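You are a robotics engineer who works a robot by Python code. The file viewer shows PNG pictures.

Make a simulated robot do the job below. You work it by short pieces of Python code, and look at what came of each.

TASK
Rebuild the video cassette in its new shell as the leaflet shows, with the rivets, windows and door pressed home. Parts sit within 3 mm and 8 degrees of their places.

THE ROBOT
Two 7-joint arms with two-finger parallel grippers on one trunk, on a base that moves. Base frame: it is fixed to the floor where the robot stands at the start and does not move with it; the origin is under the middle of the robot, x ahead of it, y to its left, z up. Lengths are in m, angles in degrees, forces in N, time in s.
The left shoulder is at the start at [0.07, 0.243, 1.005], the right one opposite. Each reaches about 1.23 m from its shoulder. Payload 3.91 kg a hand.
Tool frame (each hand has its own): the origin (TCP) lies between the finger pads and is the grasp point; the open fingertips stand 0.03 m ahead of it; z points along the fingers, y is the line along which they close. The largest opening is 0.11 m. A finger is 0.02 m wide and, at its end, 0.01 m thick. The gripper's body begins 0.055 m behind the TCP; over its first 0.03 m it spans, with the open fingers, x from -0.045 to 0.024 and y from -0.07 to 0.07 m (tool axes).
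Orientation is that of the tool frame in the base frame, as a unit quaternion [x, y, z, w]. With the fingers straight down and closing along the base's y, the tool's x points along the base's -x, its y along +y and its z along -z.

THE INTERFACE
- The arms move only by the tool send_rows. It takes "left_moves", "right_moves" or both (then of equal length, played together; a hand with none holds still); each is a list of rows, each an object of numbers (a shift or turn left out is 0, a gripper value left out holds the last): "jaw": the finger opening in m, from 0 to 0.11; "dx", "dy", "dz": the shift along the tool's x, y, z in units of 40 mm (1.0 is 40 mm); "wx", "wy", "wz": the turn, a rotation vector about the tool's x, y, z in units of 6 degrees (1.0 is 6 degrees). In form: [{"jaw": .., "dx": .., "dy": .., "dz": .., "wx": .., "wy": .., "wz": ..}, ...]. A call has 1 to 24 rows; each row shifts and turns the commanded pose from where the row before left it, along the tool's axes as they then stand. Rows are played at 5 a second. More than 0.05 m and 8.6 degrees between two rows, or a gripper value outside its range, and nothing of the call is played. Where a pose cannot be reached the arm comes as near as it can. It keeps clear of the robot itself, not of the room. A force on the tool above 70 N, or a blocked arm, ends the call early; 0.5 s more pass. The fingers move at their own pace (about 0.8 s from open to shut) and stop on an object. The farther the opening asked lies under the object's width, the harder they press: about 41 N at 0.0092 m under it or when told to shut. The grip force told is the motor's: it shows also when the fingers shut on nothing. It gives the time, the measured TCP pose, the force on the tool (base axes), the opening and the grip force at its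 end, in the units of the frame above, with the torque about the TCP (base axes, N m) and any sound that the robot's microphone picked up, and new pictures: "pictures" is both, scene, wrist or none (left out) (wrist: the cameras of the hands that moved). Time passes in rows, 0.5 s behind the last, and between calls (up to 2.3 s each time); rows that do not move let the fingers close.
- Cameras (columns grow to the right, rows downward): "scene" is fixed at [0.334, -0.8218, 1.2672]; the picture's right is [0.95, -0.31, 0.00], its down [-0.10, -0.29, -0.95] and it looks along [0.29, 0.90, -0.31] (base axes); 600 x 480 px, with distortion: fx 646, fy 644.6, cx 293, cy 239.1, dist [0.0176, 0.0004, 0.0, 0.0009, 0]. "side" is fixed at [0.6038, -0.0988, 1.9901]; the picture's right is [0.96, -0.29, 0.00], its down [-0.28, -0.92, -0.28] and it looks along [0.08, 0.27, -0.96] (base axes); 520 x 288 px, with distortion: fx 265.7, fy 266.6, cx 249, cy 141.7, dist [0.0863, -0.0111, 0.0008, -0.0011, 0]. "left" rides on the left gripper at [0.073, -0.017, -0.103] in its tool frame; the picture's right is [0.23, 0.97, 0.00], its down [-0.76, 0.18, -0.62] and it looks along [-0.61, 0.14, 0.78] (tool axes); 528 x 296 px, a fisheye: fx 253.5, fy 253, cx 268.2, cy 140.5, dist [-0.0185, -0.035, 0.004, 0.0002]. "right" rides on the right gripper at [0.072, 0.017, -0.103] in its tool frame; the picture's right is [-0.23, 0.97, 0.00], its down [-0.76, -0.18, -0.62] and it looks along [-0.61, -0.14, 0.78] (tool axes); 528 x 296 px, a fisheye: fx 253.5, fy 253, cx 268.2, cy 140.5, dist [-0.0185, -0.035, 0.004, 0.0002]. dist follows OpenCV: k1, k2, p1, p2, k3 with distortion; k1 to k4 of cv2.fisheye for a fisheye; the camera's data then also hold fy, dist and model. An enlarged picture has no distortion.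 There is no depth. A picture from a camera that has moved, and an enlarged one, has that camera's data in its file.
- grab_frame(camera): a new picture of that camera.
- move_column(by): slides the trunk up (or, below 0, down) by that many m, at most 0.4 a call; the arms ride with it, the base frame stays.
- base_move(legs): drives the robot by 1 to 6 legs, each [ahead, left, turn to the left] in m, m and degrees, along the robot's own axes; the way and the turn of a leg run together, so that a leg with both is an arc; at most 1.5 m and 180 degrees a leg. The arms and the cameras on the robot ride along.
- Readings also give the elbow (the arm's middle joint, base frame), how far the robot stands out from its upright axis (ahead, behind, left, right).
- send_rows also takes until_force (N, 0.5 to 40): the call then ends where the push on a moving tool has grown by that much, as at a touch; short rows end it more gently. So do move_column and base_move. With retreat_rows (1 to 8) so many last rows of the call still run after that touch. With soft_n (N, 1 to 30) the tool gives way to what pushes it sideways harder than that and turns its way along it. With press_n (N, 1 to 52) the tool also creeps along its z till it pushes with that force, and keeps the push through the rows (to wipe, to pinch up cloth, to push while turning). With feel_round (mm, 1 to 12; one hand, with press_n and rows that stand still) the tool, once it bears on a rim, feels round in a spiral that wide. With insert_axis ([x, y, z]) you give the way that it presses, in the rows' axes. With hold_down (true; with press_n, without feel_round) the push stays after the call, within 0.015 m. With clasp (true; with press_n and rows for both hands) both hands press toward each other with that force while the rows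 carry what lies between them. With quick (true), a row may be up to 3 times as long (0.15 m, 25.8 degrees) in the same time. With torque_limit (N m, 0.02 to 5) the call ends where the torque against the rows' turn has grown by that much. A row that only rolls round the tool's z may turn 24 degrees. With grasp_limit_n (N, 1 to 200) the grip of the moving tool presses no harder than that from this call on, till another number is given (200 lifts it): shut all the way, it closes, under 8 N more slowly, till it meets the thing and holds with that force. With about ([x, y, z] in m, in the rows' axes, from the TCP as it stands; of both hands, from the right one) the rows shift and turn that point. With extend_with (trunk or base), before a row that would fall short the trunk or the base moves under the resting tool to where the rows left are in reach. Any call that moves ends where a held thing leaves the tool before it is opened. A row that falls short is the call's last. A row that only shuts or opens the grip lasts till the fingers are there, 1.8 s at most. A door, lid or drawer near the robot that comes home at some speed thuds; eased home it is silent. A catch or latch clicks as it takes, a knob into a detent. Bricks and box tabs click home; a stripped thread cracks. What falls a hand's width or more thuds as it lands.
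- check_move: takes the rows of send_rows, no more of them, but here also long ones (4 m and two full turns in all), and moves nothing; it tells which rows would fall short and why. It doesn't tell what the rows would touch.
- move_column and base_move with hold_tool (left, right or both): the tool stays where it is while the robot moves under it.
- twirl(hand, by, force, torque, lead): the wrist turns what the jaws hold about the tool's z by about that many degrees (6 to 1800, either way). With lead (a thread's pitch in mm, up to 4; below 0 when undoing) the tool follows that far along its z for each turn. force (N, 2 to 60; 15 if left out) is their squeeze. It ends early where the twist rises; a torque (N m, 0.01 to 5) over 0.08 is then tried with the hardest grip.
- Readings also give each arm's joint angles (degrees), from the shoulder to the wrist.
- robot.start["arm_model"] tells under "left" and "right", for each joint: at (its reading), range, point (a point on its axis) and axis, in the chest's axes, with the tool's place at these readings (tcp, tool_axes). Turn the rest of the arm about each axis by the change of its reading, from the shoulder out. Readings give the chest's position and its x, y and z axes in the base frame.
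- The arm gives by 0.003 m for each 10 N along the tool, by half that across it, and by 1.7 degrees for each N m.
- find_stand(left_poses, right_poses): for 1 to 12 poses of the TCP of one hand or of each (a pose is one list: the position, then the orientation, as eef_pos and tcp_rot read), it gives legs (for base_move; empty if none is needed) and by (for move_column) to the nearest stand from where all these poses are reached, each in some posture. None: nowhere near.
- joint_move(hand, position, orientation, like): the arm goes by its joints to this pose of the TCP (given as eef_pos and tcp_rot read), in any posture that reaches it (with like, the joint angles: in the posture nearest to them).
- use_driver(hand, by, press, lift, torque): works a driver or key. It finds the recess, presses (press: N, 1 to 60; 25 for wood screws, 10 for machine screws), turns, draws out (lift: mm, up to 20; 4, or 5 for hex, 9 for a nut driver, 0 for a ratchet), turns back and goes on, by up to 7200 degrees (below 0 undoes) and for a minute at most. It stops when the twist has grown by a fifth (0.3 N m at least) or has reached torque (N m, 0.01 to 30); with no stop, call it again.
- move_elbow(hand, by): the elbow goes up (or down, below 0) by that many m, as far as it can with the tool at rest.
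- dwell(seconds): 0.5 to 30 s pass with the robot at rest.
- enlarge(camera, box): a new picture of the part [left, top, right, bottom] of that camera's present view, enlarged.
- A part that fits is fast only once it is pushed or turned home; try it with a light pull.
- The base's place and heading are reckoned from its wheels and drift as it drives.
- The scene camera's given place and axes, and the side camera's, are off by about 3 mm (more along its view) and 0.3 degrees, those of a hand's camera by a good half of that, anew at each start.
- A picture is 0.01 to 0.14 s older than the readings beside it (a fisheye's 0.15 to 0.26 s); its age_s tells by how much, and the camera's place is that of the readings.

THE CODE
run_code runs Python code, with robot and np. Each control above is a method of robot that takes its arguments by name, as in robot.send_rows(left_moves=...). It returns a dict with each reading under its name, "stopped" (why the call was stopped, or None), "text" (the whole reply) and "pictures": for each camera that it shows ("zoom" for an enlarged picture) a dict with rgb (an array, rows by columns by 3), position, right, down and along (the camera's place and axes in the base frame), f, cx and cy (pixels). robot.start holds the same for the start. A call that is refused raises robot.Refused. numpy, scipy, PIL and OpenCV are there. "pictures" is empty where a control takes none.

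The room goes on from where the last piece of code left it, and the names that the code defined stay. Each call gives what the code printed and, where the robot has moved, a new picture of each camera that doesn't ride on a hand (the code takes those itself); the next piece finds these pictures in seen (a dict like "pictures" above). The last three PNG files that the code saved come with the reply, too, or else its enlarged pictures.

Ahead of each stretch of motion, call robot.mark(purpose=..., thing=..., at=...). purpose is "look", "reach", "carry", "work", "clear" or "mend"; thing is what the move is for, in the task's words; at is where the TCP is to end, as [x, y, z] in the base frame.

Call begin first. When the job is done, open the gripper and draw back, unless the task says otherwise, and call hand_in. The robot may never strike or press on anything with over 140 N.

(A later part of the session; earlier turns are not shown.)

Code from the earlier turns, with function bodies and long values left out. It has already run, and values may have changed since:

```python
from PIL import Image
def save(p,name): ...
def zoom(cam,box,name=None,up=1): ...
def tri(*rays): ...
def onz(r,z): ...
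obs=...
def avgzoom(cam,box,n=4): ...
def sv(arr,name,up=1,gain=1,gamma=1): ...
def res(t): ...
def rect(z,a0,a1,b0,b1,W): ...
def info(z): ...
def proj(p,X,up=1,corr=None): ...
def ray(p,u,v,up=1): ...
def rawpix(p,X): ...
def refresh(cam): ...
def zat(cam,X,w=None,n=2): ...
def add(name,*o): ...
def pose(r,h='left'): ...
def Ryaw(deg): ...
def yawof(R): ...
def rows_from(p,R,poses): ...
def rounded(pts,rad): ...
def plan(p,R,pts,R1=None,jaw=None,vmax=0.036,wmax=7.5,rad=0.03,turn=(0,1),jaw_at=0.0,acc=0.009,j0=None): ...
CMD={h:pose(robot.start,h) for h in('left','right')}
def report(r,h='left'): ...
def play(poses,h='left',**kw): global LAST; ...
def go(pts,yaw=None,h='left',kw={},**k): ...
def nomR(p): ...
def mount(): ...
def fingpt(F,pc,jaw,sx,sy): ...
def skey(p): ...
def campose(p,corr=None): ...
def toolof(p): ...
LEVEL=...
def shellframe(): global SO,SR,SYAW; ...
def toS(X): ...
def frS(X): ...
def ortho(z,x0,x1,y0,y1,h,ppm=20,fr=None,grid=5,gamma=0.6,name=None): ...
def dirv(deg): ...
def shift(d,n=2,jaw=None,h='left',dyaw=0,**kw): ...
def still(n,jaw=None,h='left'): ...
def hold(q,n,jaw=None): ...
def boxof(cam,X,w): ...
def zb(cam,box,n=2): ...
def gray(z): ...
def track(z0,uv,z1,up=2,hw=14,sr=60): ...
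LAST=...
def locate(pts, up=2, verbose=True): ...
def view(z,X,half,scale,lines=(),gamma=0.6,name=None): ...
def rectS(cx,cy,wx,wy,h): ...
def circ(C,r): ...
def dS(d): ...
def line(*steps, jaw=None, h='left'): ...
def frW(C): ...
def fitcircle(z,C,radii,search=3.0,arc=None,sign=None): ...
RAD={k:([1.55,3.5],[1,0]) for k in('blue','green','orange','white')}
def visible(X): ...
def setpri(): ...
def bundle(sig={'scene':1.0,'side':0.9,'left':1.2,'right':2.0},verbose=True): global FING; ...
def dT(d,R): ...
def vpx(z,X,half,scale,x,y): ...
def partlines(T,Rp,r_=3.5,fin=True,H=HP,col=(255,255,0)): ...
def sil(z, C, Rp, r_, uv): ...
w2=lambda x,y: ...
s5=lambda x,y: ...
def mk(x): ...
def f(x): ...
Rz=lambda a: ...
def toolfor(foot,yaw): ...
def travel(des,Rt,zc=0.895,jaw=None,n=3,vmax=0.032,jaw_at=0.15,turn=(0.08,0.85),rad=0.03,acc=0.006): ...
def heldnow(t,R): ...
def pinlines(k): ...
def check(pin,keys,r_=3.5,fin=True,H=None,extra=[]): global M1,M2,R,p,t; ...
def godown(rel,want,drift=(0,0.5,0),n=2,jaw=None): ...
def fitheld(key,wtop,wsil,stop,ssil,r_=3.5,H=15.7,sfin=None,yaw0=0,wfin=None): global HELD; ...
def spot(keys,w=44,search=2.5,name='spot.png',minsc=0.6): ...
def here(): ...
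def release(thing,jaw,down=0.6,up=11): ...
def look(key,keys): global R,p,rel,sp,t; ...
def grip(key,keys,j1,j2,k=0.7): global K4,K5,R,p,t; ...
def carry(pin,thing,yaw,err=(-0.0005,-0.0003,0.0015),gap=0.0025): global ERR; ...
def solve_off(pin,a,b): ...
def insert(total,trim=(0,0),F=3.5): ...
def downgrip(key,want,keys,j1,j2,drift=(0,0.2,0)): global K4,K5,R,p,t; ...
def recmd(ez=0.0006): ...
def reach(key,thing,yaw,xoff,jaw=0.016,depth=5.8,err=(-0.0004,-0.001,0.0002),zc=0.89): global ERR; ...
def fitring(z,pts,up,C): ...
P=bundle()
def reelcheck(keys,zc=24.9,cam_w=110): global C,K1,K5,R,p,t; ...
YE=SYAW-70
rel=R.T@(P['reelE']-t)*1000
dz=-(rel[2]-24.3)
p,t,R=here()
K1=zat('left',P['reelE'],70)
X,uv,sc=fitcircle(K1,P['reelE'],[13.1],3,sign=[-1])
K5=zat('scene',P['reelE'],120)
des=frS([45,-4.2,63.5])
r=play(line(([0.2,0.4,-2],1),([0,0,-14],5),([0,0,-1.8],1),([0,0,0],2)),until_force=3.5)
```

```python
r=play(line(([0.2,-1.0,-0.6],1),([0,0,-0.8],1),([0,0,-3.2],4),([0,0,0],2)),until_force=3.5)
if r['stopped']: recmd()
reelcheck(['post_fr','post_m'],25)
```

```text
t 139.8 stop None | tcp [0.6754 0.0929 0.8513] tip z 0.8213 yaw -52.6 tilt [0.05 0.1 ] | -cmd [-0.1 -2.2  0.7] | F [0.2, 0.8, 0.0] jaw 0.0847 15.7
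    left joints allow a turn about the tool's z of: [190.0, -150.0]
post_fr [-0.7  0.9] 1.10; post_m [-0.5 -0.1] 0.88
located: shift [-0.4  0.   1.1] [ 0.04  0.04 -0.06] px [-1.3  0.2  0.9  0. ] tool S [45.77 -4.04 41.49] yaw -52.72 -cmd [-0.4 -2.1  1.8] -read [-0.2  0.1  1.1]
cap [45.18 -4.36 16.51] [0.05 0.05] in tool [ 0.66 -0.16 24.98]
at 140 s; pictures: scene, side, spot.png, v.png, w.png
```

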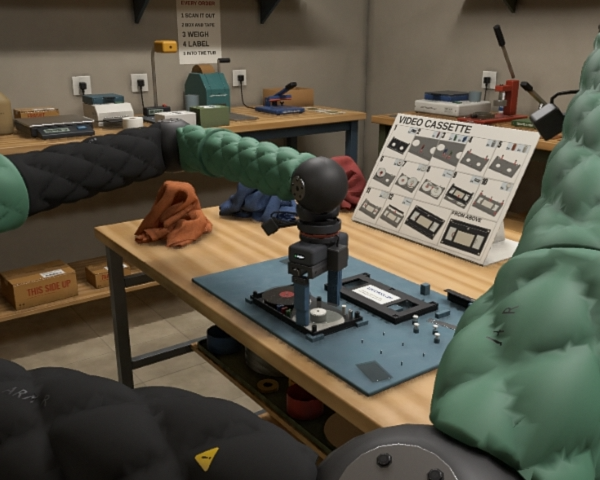

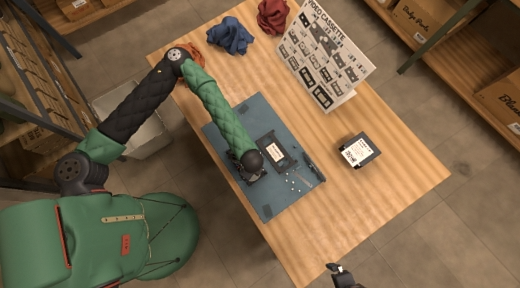

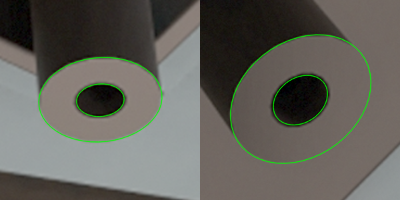

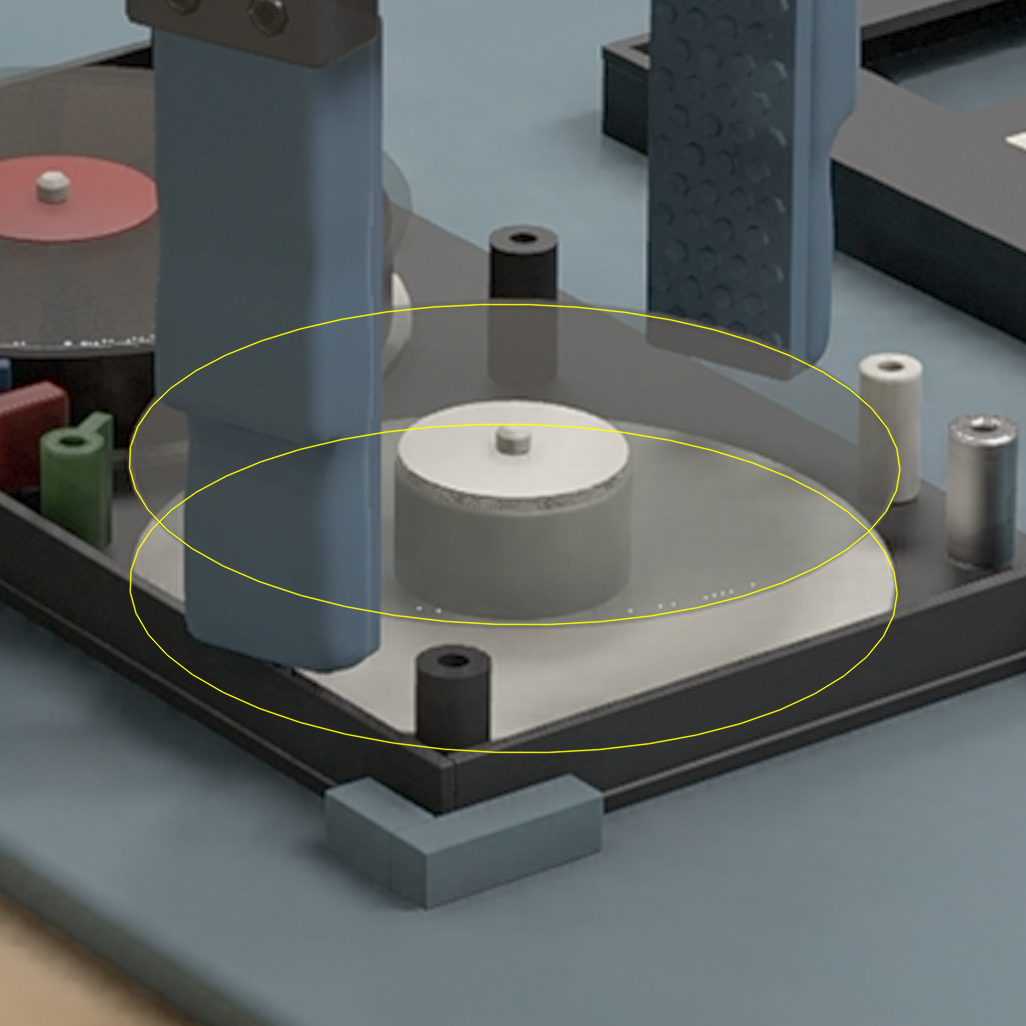

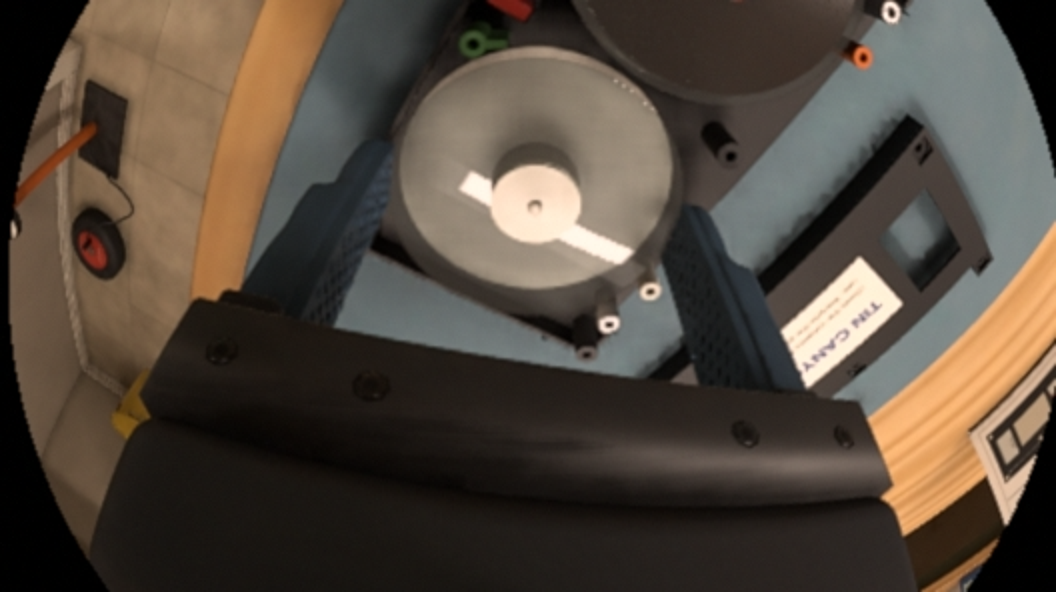

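```python
robot.mark(purpose='clear',thing='empty reel',at=list(t+[0,0,0.03]))
r=play(line(([-0.3,-0.2,-0.5],1),([0,0,0],1),([0,0,0],2,0.095),([0,0,5],1),([0,0,9],1)))
P['spring']=(P['sprhole']+P['sprhole2'])/2; d=P['sprhole2']-P['sprhole']; YS=np.degrees(np.arctan2(d[1],d[0])); print(P['spring'],YS)
ERR=np.array([-0.001,-0.0015,0.0003])
des=P['spring']+[0,0,0.0298+0.006]
robot.mark(purpose='reach',thing='spring',at=list(des-[0,0,0.007]))
r=travel(des,YS,zc=0.89,jaw=0.022,jaw_at=0.15,turn=(0.08,0.9))
p,t,R=here(); sv(p['rgb'],'w.png',2)
RAD['sprhole']=RAD['sprhole2']=([3.1],[0])
sp=spot(['riv1','riv2','riv3','riv4','riv5','sprhole','sprhole2'],minsc=0.4); t,R=locate(sp)
for k in('sprhole','sprhole2','spring'): print(k,R.T@(P[k]-t)*1000)
K1=zat('left',P['spring'],70); sv(K1['rgb'],'k1.png',2,gamma=0.7)
```

```text
t 141.6 stop None | tcp [0.6736 0.0931 0.8654] tip z 0.8354 yaw -52.6 tilt [0.05 0.1 ] | -cmd [-1.6 -2.2  1.3] | F [-0.5, 0.5, 0.3] jaw 0.0949 0.1
    left joints allow a turn about the tool's z of: [190.0, -150.0]
[ 0.881  -0.0021  0.8089] -56.900833051302605
t 145.1 stop None | tcp [ 0.8817 -0.0026  0.8472] tip z 0.8172 yaw -56.9 tilt [ 0.05 -0.16] | -cmd [-0.3 -2.   2.8] | F [0.2, -0.1, -0.4] jaw 0.0224 0.1
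    left joints allow a turn about the tool's z of: [170.0, -170.0]
riv1 [1.8 1.7] 0.04 REJ; riv2 [ 1.1 -1.4] 0.34; riv3 [ 1.  -0.8] 0.27; riv4 [ 1.1 -1.6] 0.31; riv5 [ 1.1 -1.7] 0.30; sprhole [ 1.4 -1.4] 0.44; sprhole2 [ 1.  -1.6] 0.50
located: shift [-2.2  1.2  0.7] [0.03 0.   0.09] px [ 1.3 -1.8 -3.9  7.3  1.3 -2.4  1.  -1.9 -0.7 -2.4  1.5  1. ] tool S [197.58 164.28  35.64] yaw -56.77 -cmd [-0.8 -0.9  2.1] -read [-0.5  1.1 -0.7]
sprhole [44.4734 -0.4202 37.6108]
sprhole2 [-45.1533  -0.6244  37.6774]
spring [-0.34   -0.5223 37.6441]
at 145 s; pictures: scene, side, w.png, spot.png, k1.png
```

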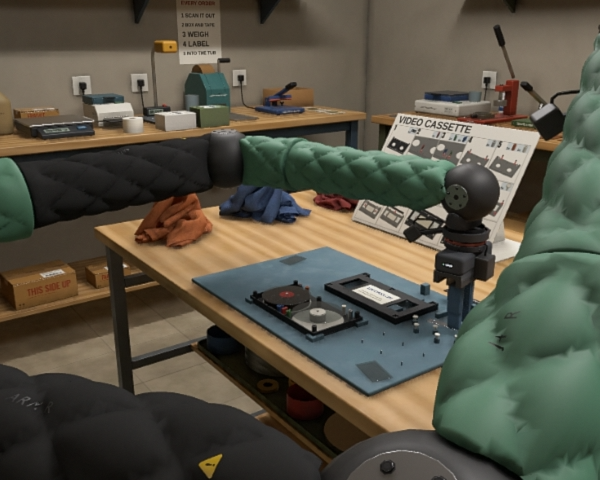

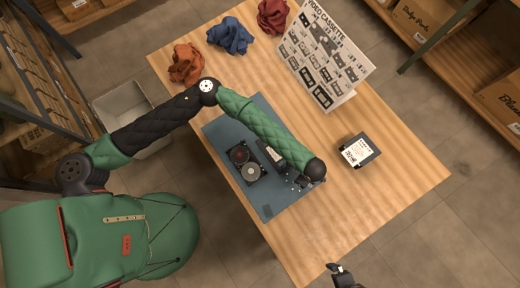

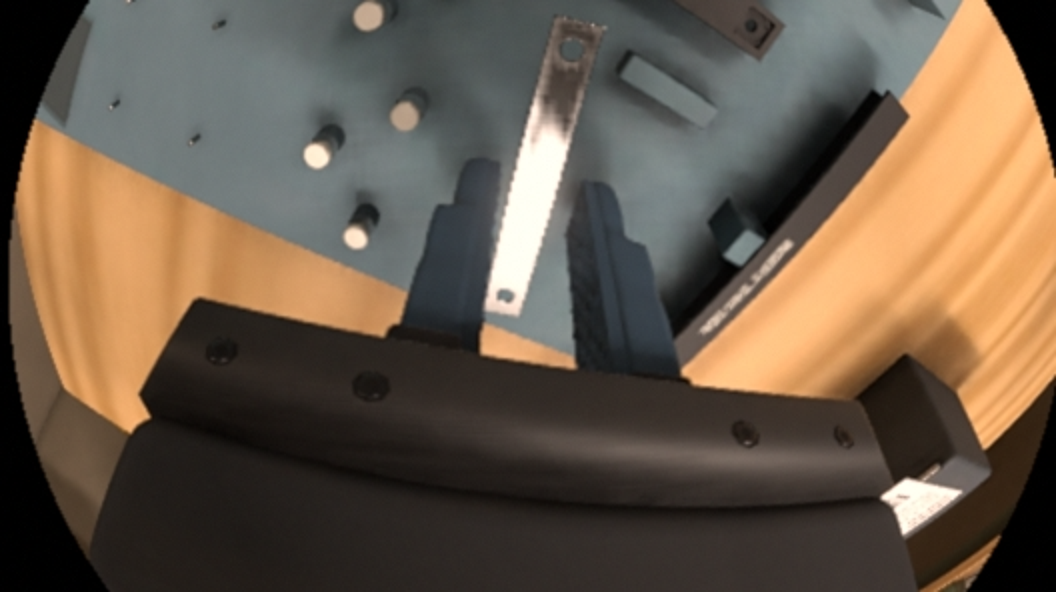

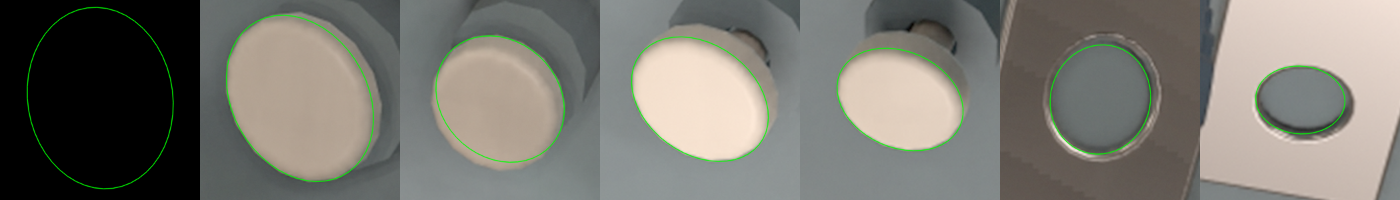

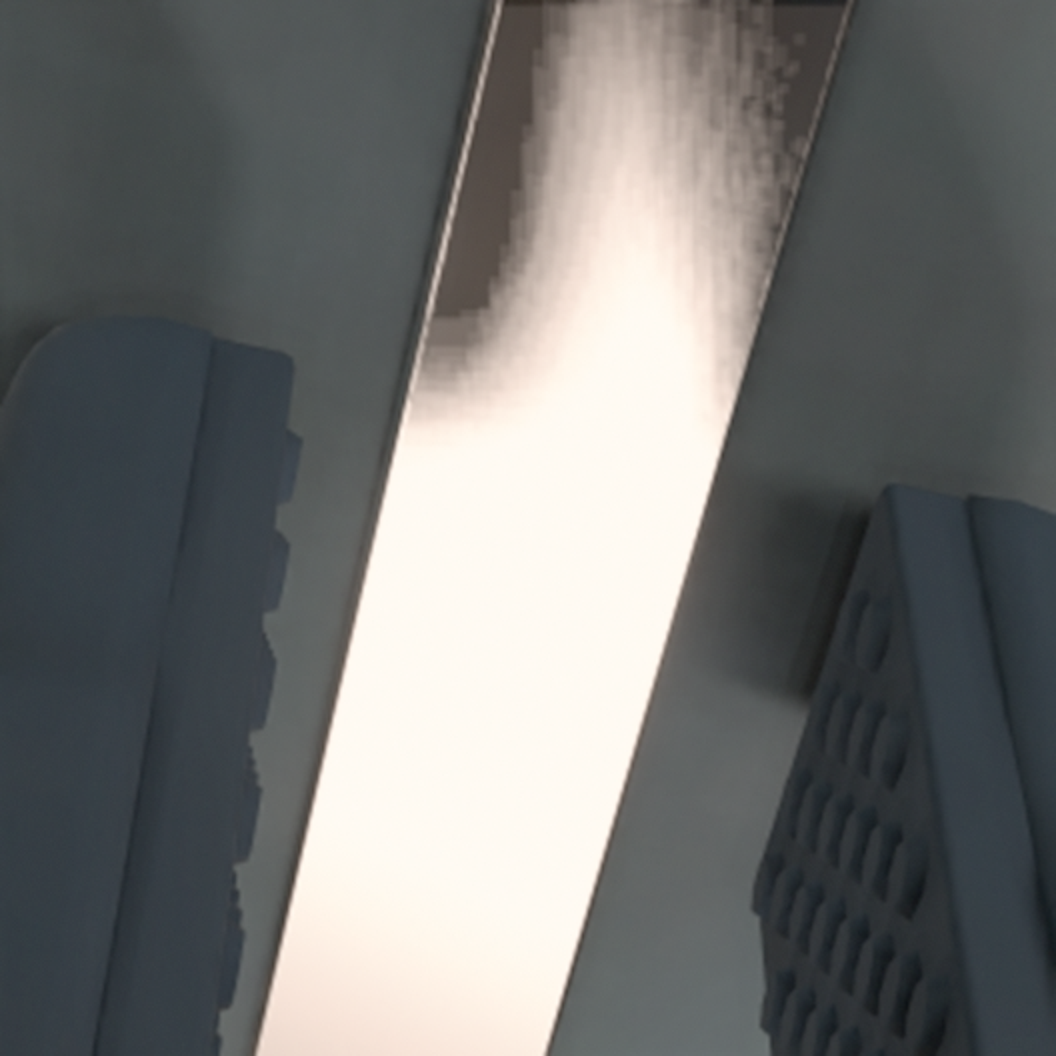

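```python
import inspect
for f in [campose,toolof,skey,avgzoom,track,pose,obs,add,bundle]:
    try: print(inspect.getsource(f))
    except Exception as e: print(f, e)
print(sorted(P.keys()))
a=refresh('scene'); b=refresh('side'); c=refresh('left')
sv(a['rgb'],'a.png',2); sv(b['rgb'],'b.png',2); sv(c['rgb'],'c.png',2)
```

```text
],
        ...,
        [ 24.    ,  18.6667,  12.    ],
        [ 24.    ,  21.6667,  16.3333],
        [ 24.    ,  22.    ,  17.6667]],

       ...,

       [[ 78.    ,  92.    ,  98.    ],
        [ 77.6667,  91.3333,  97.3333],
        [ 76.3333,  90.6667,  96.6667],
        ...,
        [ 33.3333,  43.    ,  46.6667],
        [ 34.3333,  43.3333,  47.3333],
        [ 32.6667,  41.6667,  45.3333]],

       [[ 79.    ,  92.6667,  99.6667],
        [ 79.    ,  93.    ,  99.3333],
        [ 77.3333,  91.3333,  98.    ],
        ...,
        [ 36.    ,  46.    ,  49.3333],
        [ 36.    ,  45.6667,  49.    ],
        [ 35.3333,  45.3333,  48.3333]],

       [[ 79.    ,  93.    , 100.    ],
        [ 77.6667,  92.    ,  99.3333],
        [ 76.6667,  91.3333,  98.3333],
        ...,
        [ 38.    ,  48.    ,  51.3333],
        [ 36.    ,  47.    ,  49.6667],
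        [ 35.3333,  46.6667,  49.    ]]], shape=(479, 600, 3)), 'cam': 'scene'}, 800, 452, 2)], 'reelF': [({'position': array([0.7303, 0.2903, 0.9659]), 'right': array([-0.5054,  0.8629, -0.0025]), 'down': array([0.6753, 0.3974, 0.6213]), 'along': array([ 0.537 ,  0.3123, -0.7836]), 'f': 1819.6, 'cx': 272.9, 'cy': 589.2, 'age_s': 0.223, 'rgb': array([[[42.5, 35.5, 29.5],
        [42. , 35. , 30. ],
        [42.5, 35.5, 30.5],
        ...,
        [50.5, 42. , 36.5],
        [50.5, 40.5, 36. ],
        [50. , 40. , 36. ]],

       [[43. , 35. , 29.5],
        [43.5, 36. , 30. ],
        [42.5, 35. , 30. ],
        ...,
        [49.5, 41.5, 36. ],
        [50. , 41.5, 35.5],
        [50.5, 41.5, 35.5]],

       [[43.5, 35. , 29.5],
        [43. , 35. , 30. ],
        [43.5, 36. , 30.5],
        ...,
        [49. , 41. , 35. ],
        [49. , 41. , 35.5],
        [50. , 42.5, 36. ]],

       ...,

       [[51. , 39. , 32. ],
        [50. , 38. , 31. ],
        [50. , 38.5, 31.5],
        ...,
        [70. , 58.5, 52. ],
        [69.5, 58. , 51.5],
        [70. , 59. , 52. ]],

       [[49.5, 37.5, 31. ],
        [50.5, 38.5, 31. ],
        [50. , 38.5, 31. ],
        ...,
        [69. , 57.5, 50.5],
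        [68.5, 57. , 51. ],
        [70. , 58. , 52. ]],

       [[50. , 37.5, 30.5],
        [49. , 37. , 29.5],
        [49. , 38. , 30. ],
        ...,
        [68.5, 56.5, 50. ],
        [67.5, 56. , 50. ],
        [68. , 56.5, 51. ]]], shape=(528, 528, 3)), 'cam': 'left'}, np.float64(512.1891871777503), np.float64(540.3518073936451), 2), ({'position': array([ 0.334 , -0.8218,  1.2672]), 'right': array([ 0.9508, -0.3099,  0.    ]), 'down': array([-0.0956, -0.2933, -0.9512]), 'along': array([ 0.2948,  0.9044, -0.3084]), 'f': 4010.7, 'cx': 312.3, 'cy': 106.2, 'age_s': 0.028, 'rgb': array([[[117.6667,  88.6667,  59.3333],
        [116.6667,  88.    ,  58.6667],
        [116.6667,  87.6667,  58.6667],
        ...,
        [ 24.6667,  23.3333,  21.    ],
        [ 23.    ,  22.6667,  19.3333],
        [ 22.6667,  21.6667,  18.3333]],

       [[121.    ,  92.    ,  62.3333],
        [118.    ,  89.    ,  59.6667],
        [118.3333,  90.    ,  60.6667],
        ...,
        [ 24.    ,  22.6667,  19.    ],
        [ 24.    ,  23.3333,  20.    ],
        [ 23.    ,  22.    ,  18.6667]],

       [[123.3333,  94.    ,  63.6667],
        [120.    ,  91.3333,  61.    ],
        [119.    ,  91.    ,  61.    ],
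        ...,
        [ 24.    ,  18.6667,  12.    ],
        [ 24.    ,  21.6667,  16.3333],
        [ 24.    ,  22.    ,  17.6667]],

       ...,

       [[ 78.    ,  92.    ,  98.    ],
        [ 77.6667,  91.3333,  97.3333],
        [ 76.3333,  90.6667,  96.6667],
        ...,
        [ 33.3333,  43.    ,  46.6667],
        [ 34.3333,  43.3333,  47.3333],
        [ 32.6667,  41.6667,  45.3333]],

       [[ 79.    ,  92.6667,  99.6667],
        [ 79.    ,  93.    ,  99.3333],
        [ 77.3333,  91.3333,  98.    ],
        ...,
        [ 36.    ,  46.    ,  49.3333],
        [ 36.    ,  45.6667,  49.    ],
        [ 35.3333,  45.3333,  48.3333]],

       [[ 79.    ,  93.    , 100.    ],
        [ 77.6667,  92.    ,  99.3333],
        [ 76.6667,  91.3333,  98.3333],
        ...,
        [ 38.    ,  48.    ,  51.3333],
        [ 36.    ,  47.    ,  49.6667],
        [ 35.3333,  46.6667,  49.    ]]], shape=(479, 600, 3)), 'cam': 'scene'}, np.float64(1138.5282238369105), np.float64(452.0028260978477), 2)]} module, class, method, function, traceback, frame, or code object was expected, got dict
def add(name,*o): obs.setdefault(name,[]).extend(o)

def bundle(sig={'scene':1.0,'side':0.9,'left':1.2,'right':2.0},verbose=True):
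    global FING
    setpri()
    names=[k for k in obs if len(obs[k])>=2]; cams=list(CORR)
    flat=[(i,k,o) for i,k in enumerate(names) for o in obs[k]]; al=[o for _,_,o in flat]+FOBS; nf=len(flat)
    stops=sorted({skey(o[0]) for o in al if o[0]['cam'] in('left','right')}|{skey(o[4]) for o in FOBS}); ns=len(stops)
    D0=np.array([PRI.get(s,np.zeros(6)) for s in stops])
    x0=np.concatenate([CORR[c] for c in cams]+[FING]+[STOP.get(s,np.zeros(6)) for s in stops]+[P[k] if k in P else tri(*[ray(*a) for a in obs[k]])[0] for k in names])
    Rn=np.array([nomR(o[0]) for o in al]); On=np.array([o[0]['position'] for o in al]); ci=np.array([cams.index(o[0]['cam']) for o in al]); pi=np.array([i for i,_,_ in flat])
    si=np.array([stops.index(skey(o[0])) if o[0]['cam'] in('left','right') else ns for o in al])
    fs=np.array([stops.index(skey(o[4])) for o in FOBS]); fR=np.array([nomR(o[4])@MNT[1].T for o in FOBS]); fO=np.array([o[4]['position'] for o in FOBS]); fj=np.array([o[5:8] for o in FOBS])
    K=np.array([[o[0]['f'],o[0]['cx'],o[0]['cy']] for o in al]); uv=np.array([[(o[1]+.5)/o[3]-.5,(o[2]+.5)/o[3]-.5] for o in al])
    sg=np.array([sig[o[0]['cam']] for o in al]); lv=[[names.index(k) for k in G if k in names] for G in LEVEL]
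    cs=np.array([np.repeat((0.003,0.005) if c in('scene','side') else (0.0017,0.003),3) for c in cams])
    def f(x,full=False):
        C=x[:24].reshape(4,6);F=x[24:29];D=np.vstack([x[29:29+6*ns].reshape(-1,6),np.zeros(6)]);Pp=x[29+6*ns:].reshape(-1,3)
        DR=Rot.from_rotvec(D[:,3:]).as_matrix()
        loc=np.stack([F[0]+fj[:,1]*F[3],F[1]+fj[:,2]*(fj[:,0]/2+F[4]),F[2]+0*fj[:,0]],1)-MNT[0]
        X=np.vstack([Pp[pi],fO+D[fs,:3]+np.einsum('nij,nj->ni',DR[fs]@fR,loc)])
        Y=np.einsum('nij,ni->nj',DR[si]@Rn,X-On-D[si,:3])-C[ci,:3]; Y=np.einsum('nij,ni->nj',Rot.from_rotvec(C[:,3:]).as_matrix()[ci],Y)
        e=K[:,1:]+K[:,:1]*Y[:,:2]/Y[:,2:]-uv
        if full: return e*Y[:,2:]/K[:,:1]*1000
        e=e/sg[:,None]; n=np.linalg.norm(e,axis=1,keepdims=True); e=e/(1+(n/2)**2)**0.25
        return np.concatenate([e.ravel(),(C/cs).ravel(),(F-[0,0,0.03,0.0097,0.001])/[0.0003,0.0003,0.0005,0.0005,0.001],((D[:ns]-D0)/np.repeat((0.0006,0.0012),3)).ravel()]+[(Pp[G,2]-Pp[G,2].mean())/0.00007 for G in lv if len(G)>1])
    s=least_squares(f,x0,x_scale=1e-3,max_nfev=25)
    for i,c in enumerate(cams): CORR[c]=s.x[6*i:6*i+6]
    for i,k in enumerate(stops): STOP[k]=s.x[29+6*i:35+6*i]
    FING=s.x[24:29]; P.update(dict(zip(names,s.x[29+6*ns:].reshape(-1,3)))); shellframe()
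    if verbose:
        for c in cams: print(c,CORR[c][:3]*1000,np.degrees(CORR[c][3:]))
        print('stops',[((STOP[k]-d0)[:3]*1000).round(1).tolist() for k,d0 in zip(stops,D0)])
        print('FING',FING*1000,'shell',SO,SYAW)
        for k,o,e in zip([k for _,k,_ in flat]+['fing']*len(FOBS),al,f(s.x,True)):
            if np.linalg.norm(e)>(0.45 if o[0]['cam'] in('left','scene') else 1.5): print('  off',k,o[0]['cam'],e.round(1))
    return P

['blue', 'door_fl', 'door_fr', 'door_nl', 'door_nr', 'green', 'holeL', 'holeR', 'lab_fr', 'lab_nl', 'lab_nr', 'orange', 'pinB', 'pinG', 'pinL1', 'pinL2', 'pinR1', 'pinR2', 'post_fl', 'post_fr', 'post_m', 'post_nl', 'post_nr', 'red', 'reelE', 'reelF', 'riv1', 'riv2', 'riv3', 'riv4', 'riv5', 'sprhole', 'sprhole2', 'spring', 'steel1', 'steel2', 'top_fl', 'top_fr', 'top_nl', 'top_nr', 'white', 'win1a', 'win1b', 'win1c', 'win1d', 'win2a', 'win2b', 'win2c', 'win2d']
at 145 s; pictures: a.png, b.png, c.png
```

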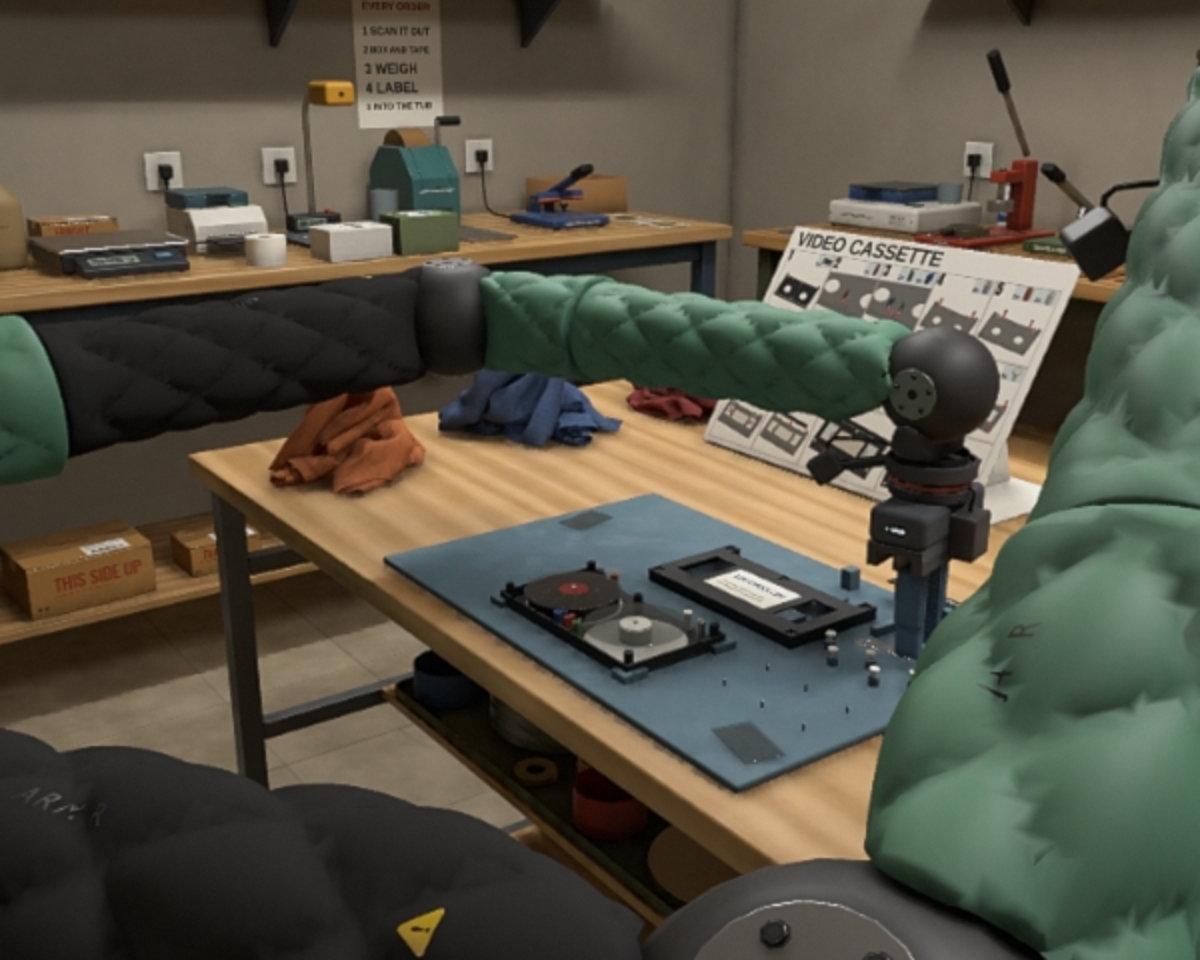

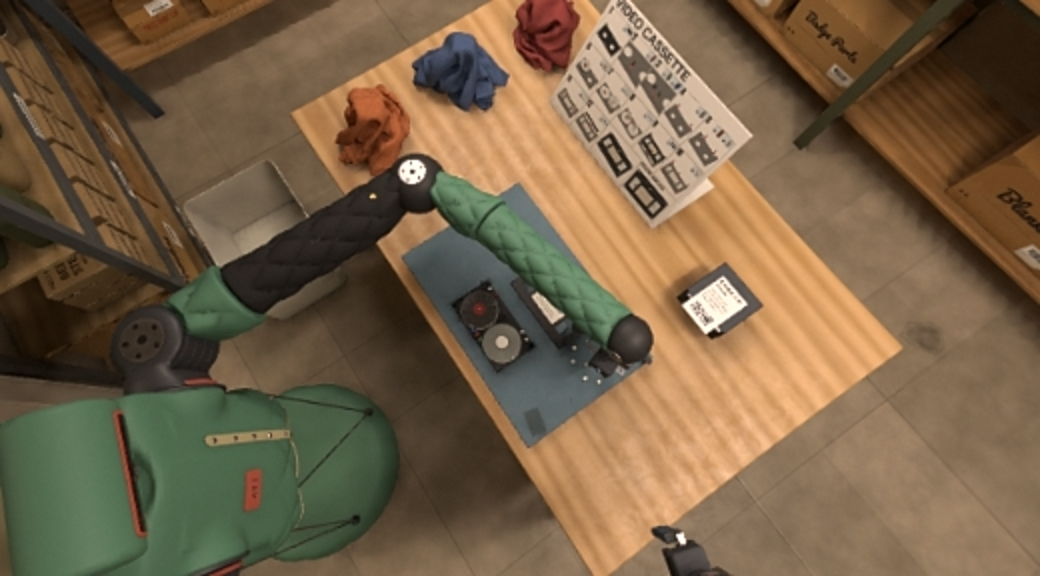

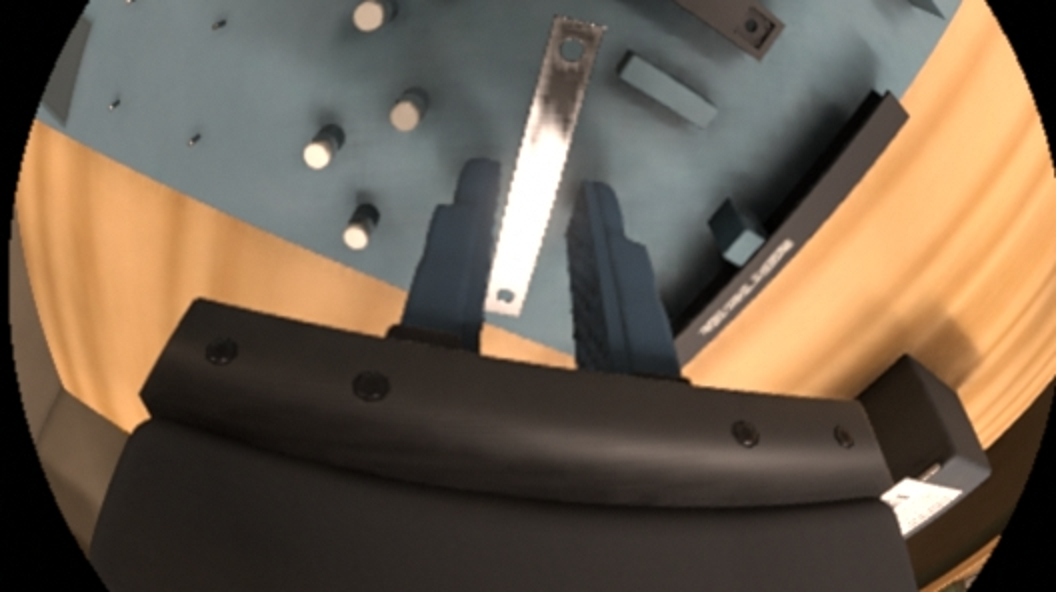

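```python
print(RAD); print(LEVEL)
for k in ['holeL','holeR','post_m','post_nl','post_nr','post_fl','post_fr','pinL1','pinR1']: print(k,toS(P[k]).round(2))
z=zat('scene',frS([0,0,10]),140); sv(z['rgb'],'a.png',2,gamma=0.6)
```

```text
{'blue': ([1.55, 3.5], [1, 0]), 'green': ([1.55, 3.5], [1, 0]), 'orange': ([1.55, 3.5], [1, 0]), 'white': ([1.55, 3.5], [1, 0]), 'steel1': ([1.55, 3.9], [1, 0]), 'steel2': ([1.55, 3.9], [1, 0]), 'post_nl': ([1.6, 4.15], [1, 0]), 'post_fl': ([1.6, 4.15], [1, 0]), 'post_m': ([1.6, 4.15], [1, 0]), 'post_fr': ([1.6, 4.15], [1, 0]), 'post_nr': ([1.6, 4.15], [1, 0]), 'riv1': ([4.0], [-1]), 'riv2': ([4.0], [-1]), 'riv3': ([4.0], [-1]), 'riv4': ([4.0], [-1]), 'riv5': ([4.0], [-1]), 'pinB': ([0.5], [-1]), 'pinG': ([0.5], [-1]), 'pinL1': ([0.5], [-1]), 'pinL2': ([0.5], [-1]), 'pinR1': ([0.5], [-1]), 'pinR2': ([0.5], [-1]), 'reelF': ([13.1], [0]), 'reelE': ([13.1], [0]), 'sprhole': ([3.1], [0]), 'sprhole2': ([3.1], [0])}
[['post_nl', 'post_fl', 'post_m', 'post_fr', 'post_nr'], ['pinB', 'pinG', 'pinL1', 'pinL2', 'pinR1', 'pinR2'], ['riv1', 'riv2', 'riv3', 'riv4', 'riv5'], ['top_nl', 'top_nr', 'top_fl', 'top_fr'], ['lab_nl', 'lab_nr', 'lab_fr'], ['door_nl', 'door_nr', 'door_fl', 'door_fr'], ['steel1', 'steel2'], ['blue', 'green'], ['orange', 'white'], ['win1a', 'win1b', 'win1c', 'win1d'], ['sprhole', 'sprhole2'], ['win2a', 'win2b', 'win2c', 'win2d']]
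holeL [-45.03  -4.83   0.05]
holeR [44.88 -4.94 -0.15]
post_m [-0.01 31.97 17.5 ]
post_nl [-86.47 -44.39  17.51]
post_nr [ 86.37 -44.37  17.5 ]
post_fl [-86.29  44.34  17.5 ]
post_fr [86.39 44.42 17.49]
pinL1 [-70.85  43.18  13.87]
pinR1 [71.01 42.79 13.86]
at 145 s; pictures: a.png
```

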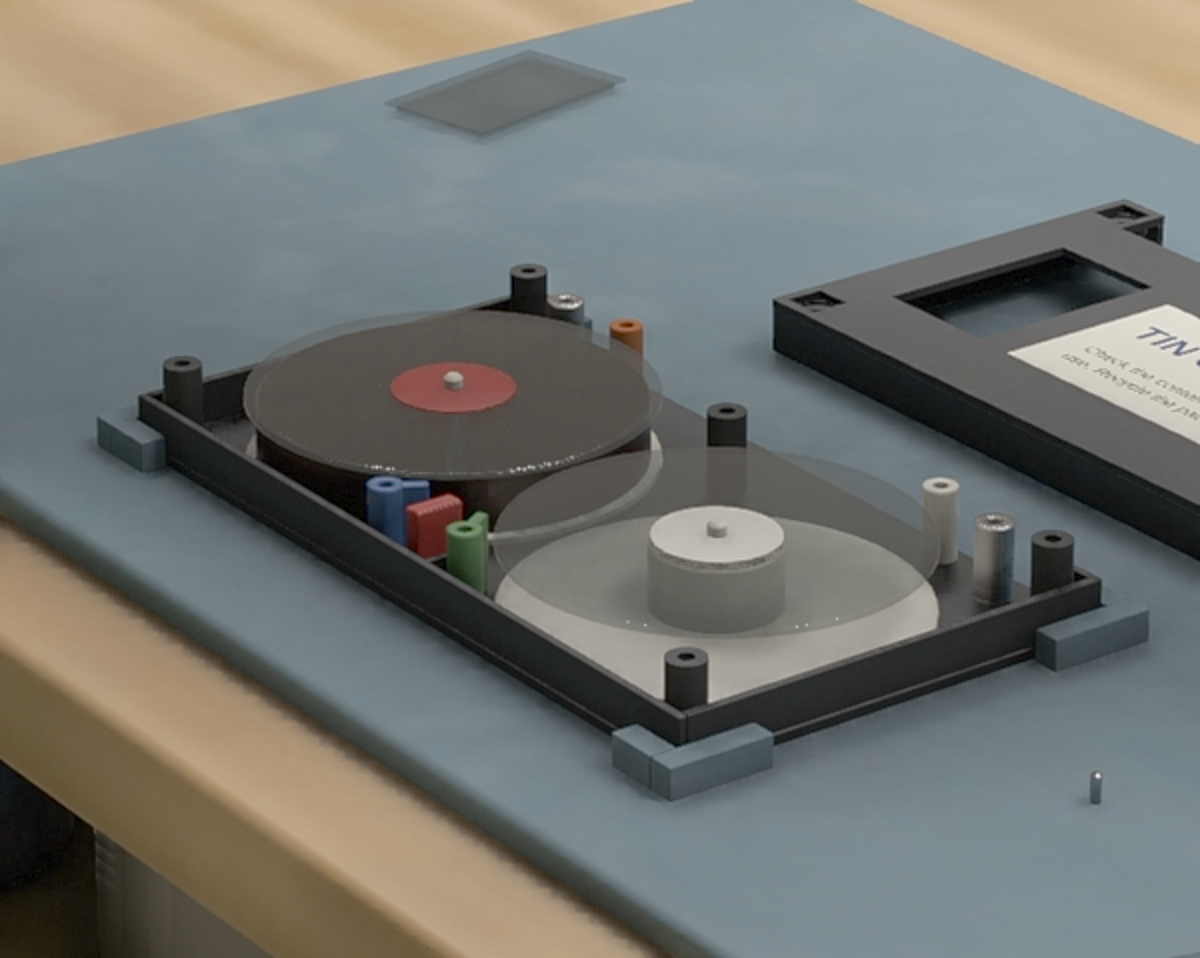

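```python
ims=[]
for c in ([-45.5,-4.6,16.3],[45,-4.5,16.3]):
    z=zat('scene',frS(c),100,n=4); X,uv,sc=fitcircle(z,frS(c),[13.1],3); print(toS(X).round(2),sc)
    ims.append(view(z,X,200,1.5,[(circ(X,13.1),(0,255,0)),(circ(X+[0,0,0.0026],2),(0,255,0)),(circ(X-[0,0,0.001],43.4),(255,255,0))]))
Image.fromarray(np.hstack(ims)).save('a.png')
print(CMD['left'][0],yawof(CMD['left'][1])); report(LAST)
```

```text
[-45.39  -4.57  16.3 ] 0.26721587463269547
[44.62 -5.03 16.3 ] 0.39139166706317763
[ 0.882  -0.0006  0.8444] -56.9008330513026
t 145.1 stop None | tcp [ 0.8817 -0.0026  0.8472] tip z 0.8172 yaw -56.9 tilt [ 0.05 -0.16] | -cmd [-0.3 -2.   2.8] | F [0.2, -0.1, -0.4] jaw 0.0224 0.1
    left joints allow a turn about the tool's z of: [170.0, -170.0]
at 145 s; pictures: a.png
```

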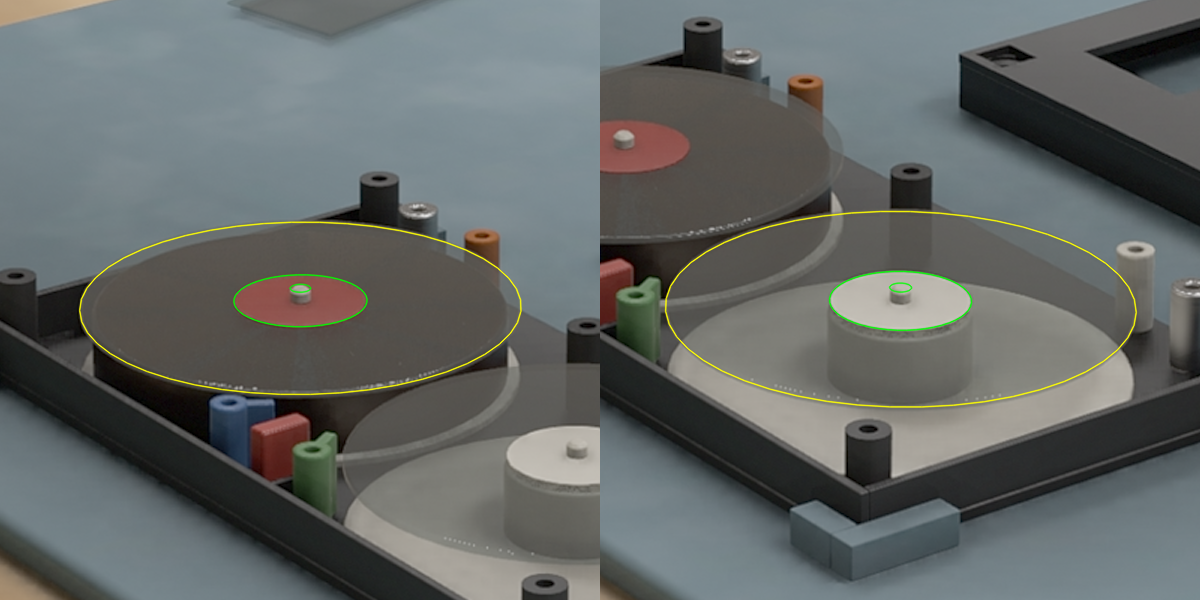

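```python
robot.mark(purpose='reach',thing='spring',at=[0.881,-0.002,0.8378])
d=dT([-0.2,-0.3,0],CMD['left'][1]); d[2]=0
r=play(line((d+[0,0,-3],1),([0,0,-3],1),([0,0,-1.5],1),([0,0,-3.0],5)),until_force=2.5)
print(r['text'])
```

```text
t 146.8 stop stopped in row 6 (left hand): the force on the tool changed by as much as was asked; the commanded pose now lies on the row's line, as far along as the tool got | tcp [ 0.8806 -0.0038  0.8378] tip z 0.8078 yaw -56.9 tilt [ 0.05 -0.16] | -cmd [-1.2 -2.9  3.9] | F [-1.1, -0.8, 1.3] jaw 0.022 0.1
    left joints allow a turn about the tool's z of: [170.0, -170.0]
    stopped in row 6 (left hand): the force on the tool changed by as much as was asked; the commanded pose now lies on the row's line, as far along as the tool got
time: 146.8
left_eef_pos: [0.8806, -0.0038, 0.8378]
left_tcp_rot: [0.476, 0.879, -0.001, 0.001]
left_ft_force: [-1.1, -0.8, 1.3]
left_wrist_torque: [-0.01, 0.05, 0.0]
left_grip_width: 0.022
left_gripper_force: 0.1
left_joint angles: [93.5, 22.0, -91.3, 81.6, 92.8, -90.0, 2.7]
left_elbow: [0.5847, 0.4121, 1.0311]
right_eef_pos: [0.8107, -0.3623, 1.0771]
right_tcp_rot: [-0.001, 1.0, 0.0, 0.0]
right_ft_force: [-0.4, 0.9, -0.2]
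right_wrist_torque: [-0.05, 0.0, -0.02]
right_grip_width: 0.1101
right_gripper_force: 0.0
right_joint angles: [96.6, 49.8, -69.1, 90.3, -85.6, 115.6, -137.9]
right_elbow: [0.4393, -0.6338, 1.0552]
left joints allow a turn about the tool's z of: [170.0, -170.0]
trunk travel left (down, up): [-0.446, 0.494]
robot x, y, heading: [0.0006, -0.0039, 0.2]
stands out: [0.941, 0.27, 0.491, 0.73]
chest position: [0.0115, -0.0031, 1.001]
chest axes: [[0.9999, 0.0, -0.0108], [0.0001, 1.0, 0.0024], [0.0108, -0.0024, 0.9999]]
stopped in row 6 (left hand): the force on the tool changed by as much as was asked; the commanded pose now lies on the row's line, as far along as the tool got
at 147 s; pictures: scene, side
```

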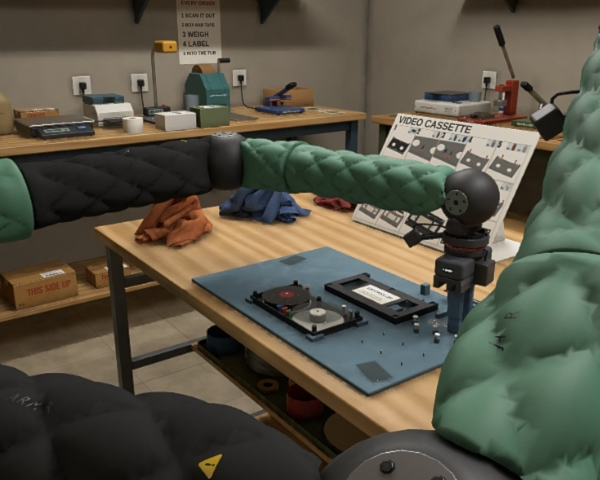

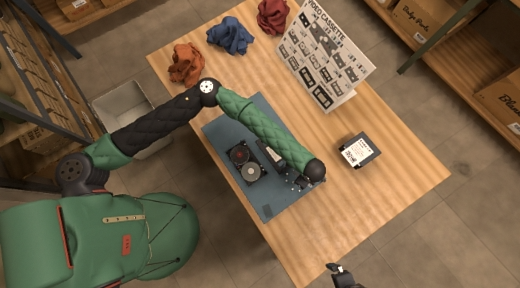

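```python
recmd(0.0015)
p,t,R=here(); sp=spot(['sprhole','sprhole2','riv1','riv2','riv3','riv4','riv5']); t,R=locate(sp)
c=(P['sprhole']+P['sprhole2'])/2; print(R.T@(c-t)*1000)
z=zat('left',c,90); sv(z['rgb'],'a.png',2,gamma=0.7)
z2=zat('scene',c,80); sv(z2['rgb'],'b.png',1.5,gamma=0.6)
```

```text
sprhole [ 0.6 -0.4] 0.44 REJ; sprhole2 [-0.  -0.2] 0.49 REJ; riv1 [1.3 2.4] 0.04 REJ; riv2 [ 0.6 -0.2] 0.33; riv3 [0.3 0.4] 0.29; riv4 [ 0.5 -0.2] 0.30; riv5 [ 0.4 -0.2] 0.29
located: shift [-1.5 -1.1  0.2] [ 0.07 -0.04 -0.05] px [-0.1 -3.3 -3.3  7.   1.6 -2.1  2.3 -1.3] tool S [198.84 163.55  27.48] yaw -56.84 -cmd [-1.  -2.   2.1] -read [0.3 0.9 0.6]
[ 0.6737  0.5613 29.4847]
at 147 s; pictures: spot.png, a.png, b.png
```

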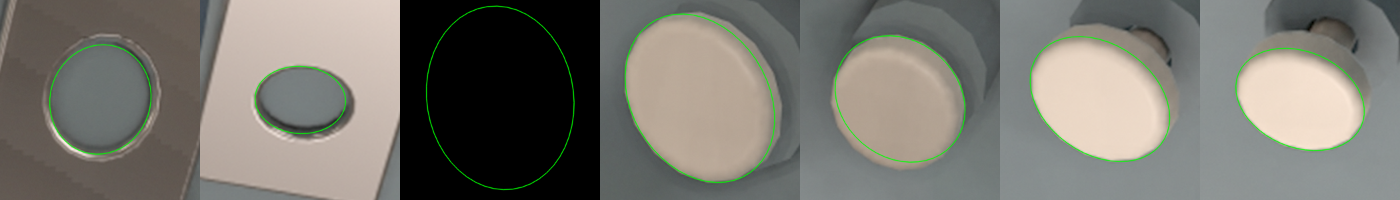

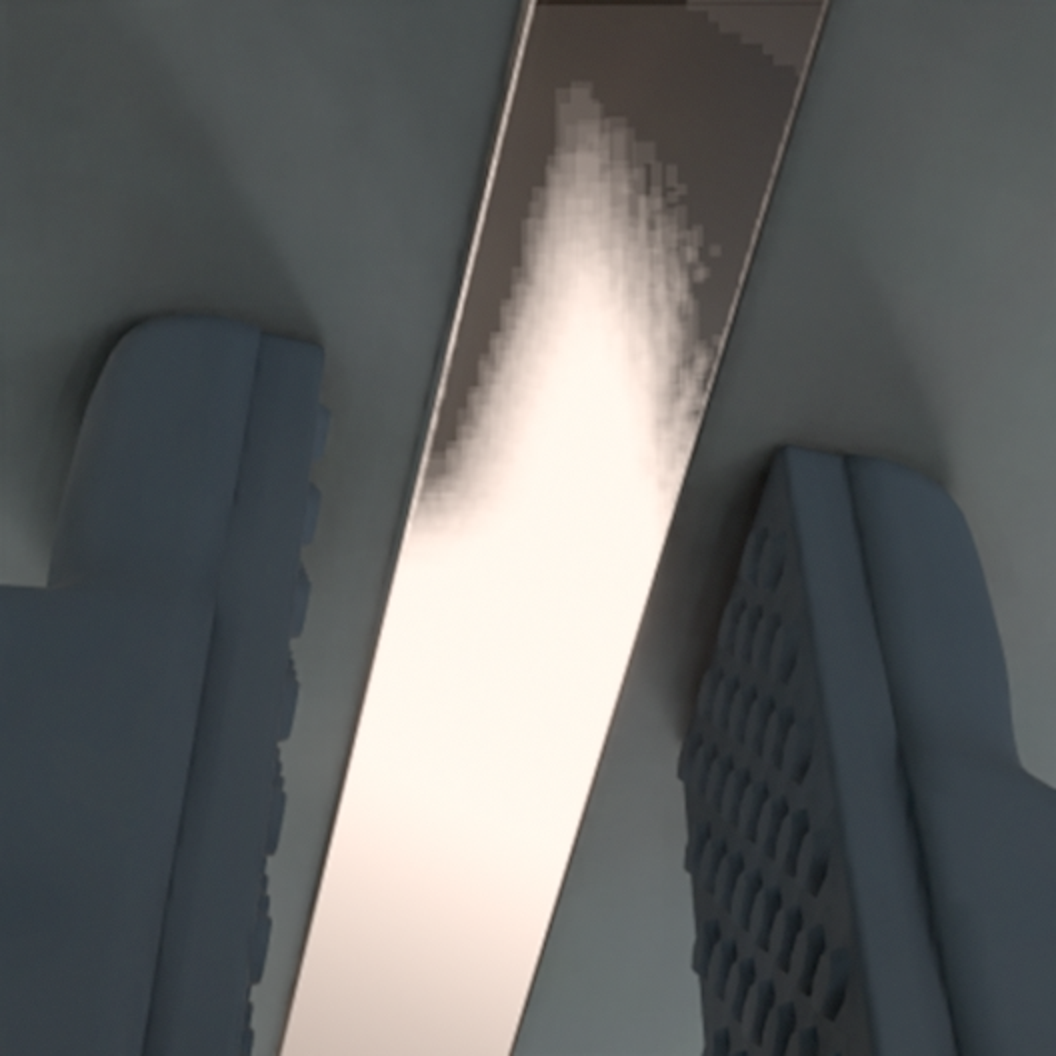

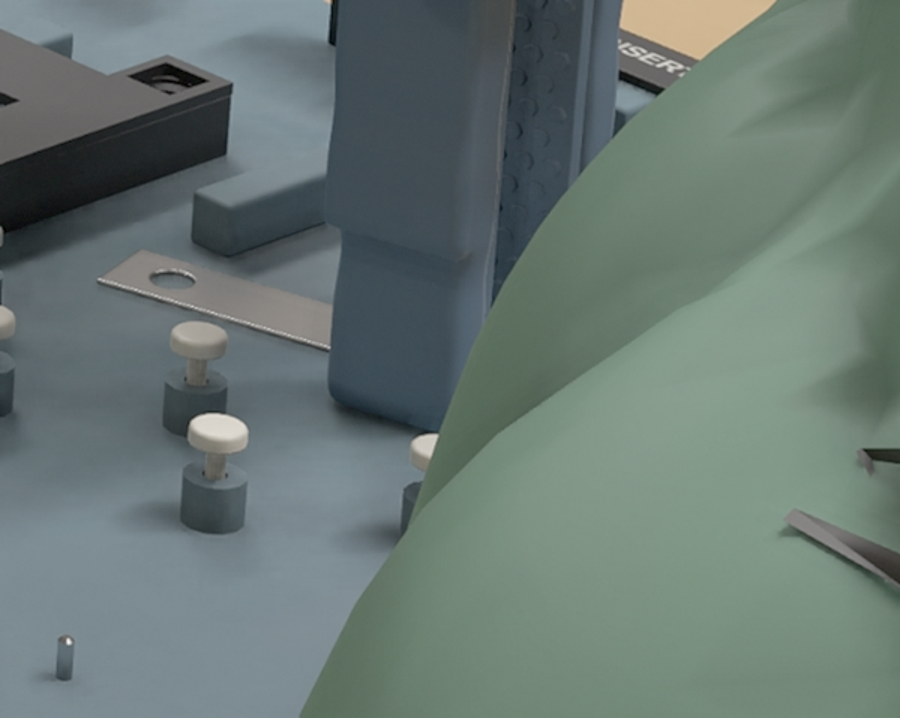

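```python
r=play(line(([0,0,0],2,0.0)),grasp_limit_n=7)
p,t,R=here()
z=zat('left',c,90); sv(z['rgb'],'a.png',1.5,gamma=0.7)
z2=zat('scene',c,80); sv(z2['rgb'],'b.png',1.5,gamma=0.6)
```

```text
t 148.4 stop None | tcp [ 0.8805 -0.0041  0.8378] tip z 0.8078 yaw -56.9 tilt [-0.2   0.11] | -cmd [-1.3 -3.2  1.5] | F [-0.1, 0.0, 1.5] jaw 0.0134 8.4
    left joints allow a turn about the tool's z of: [170.0, -170.0]
at 148 s; pictures: scene, side, a.png, b.png
```

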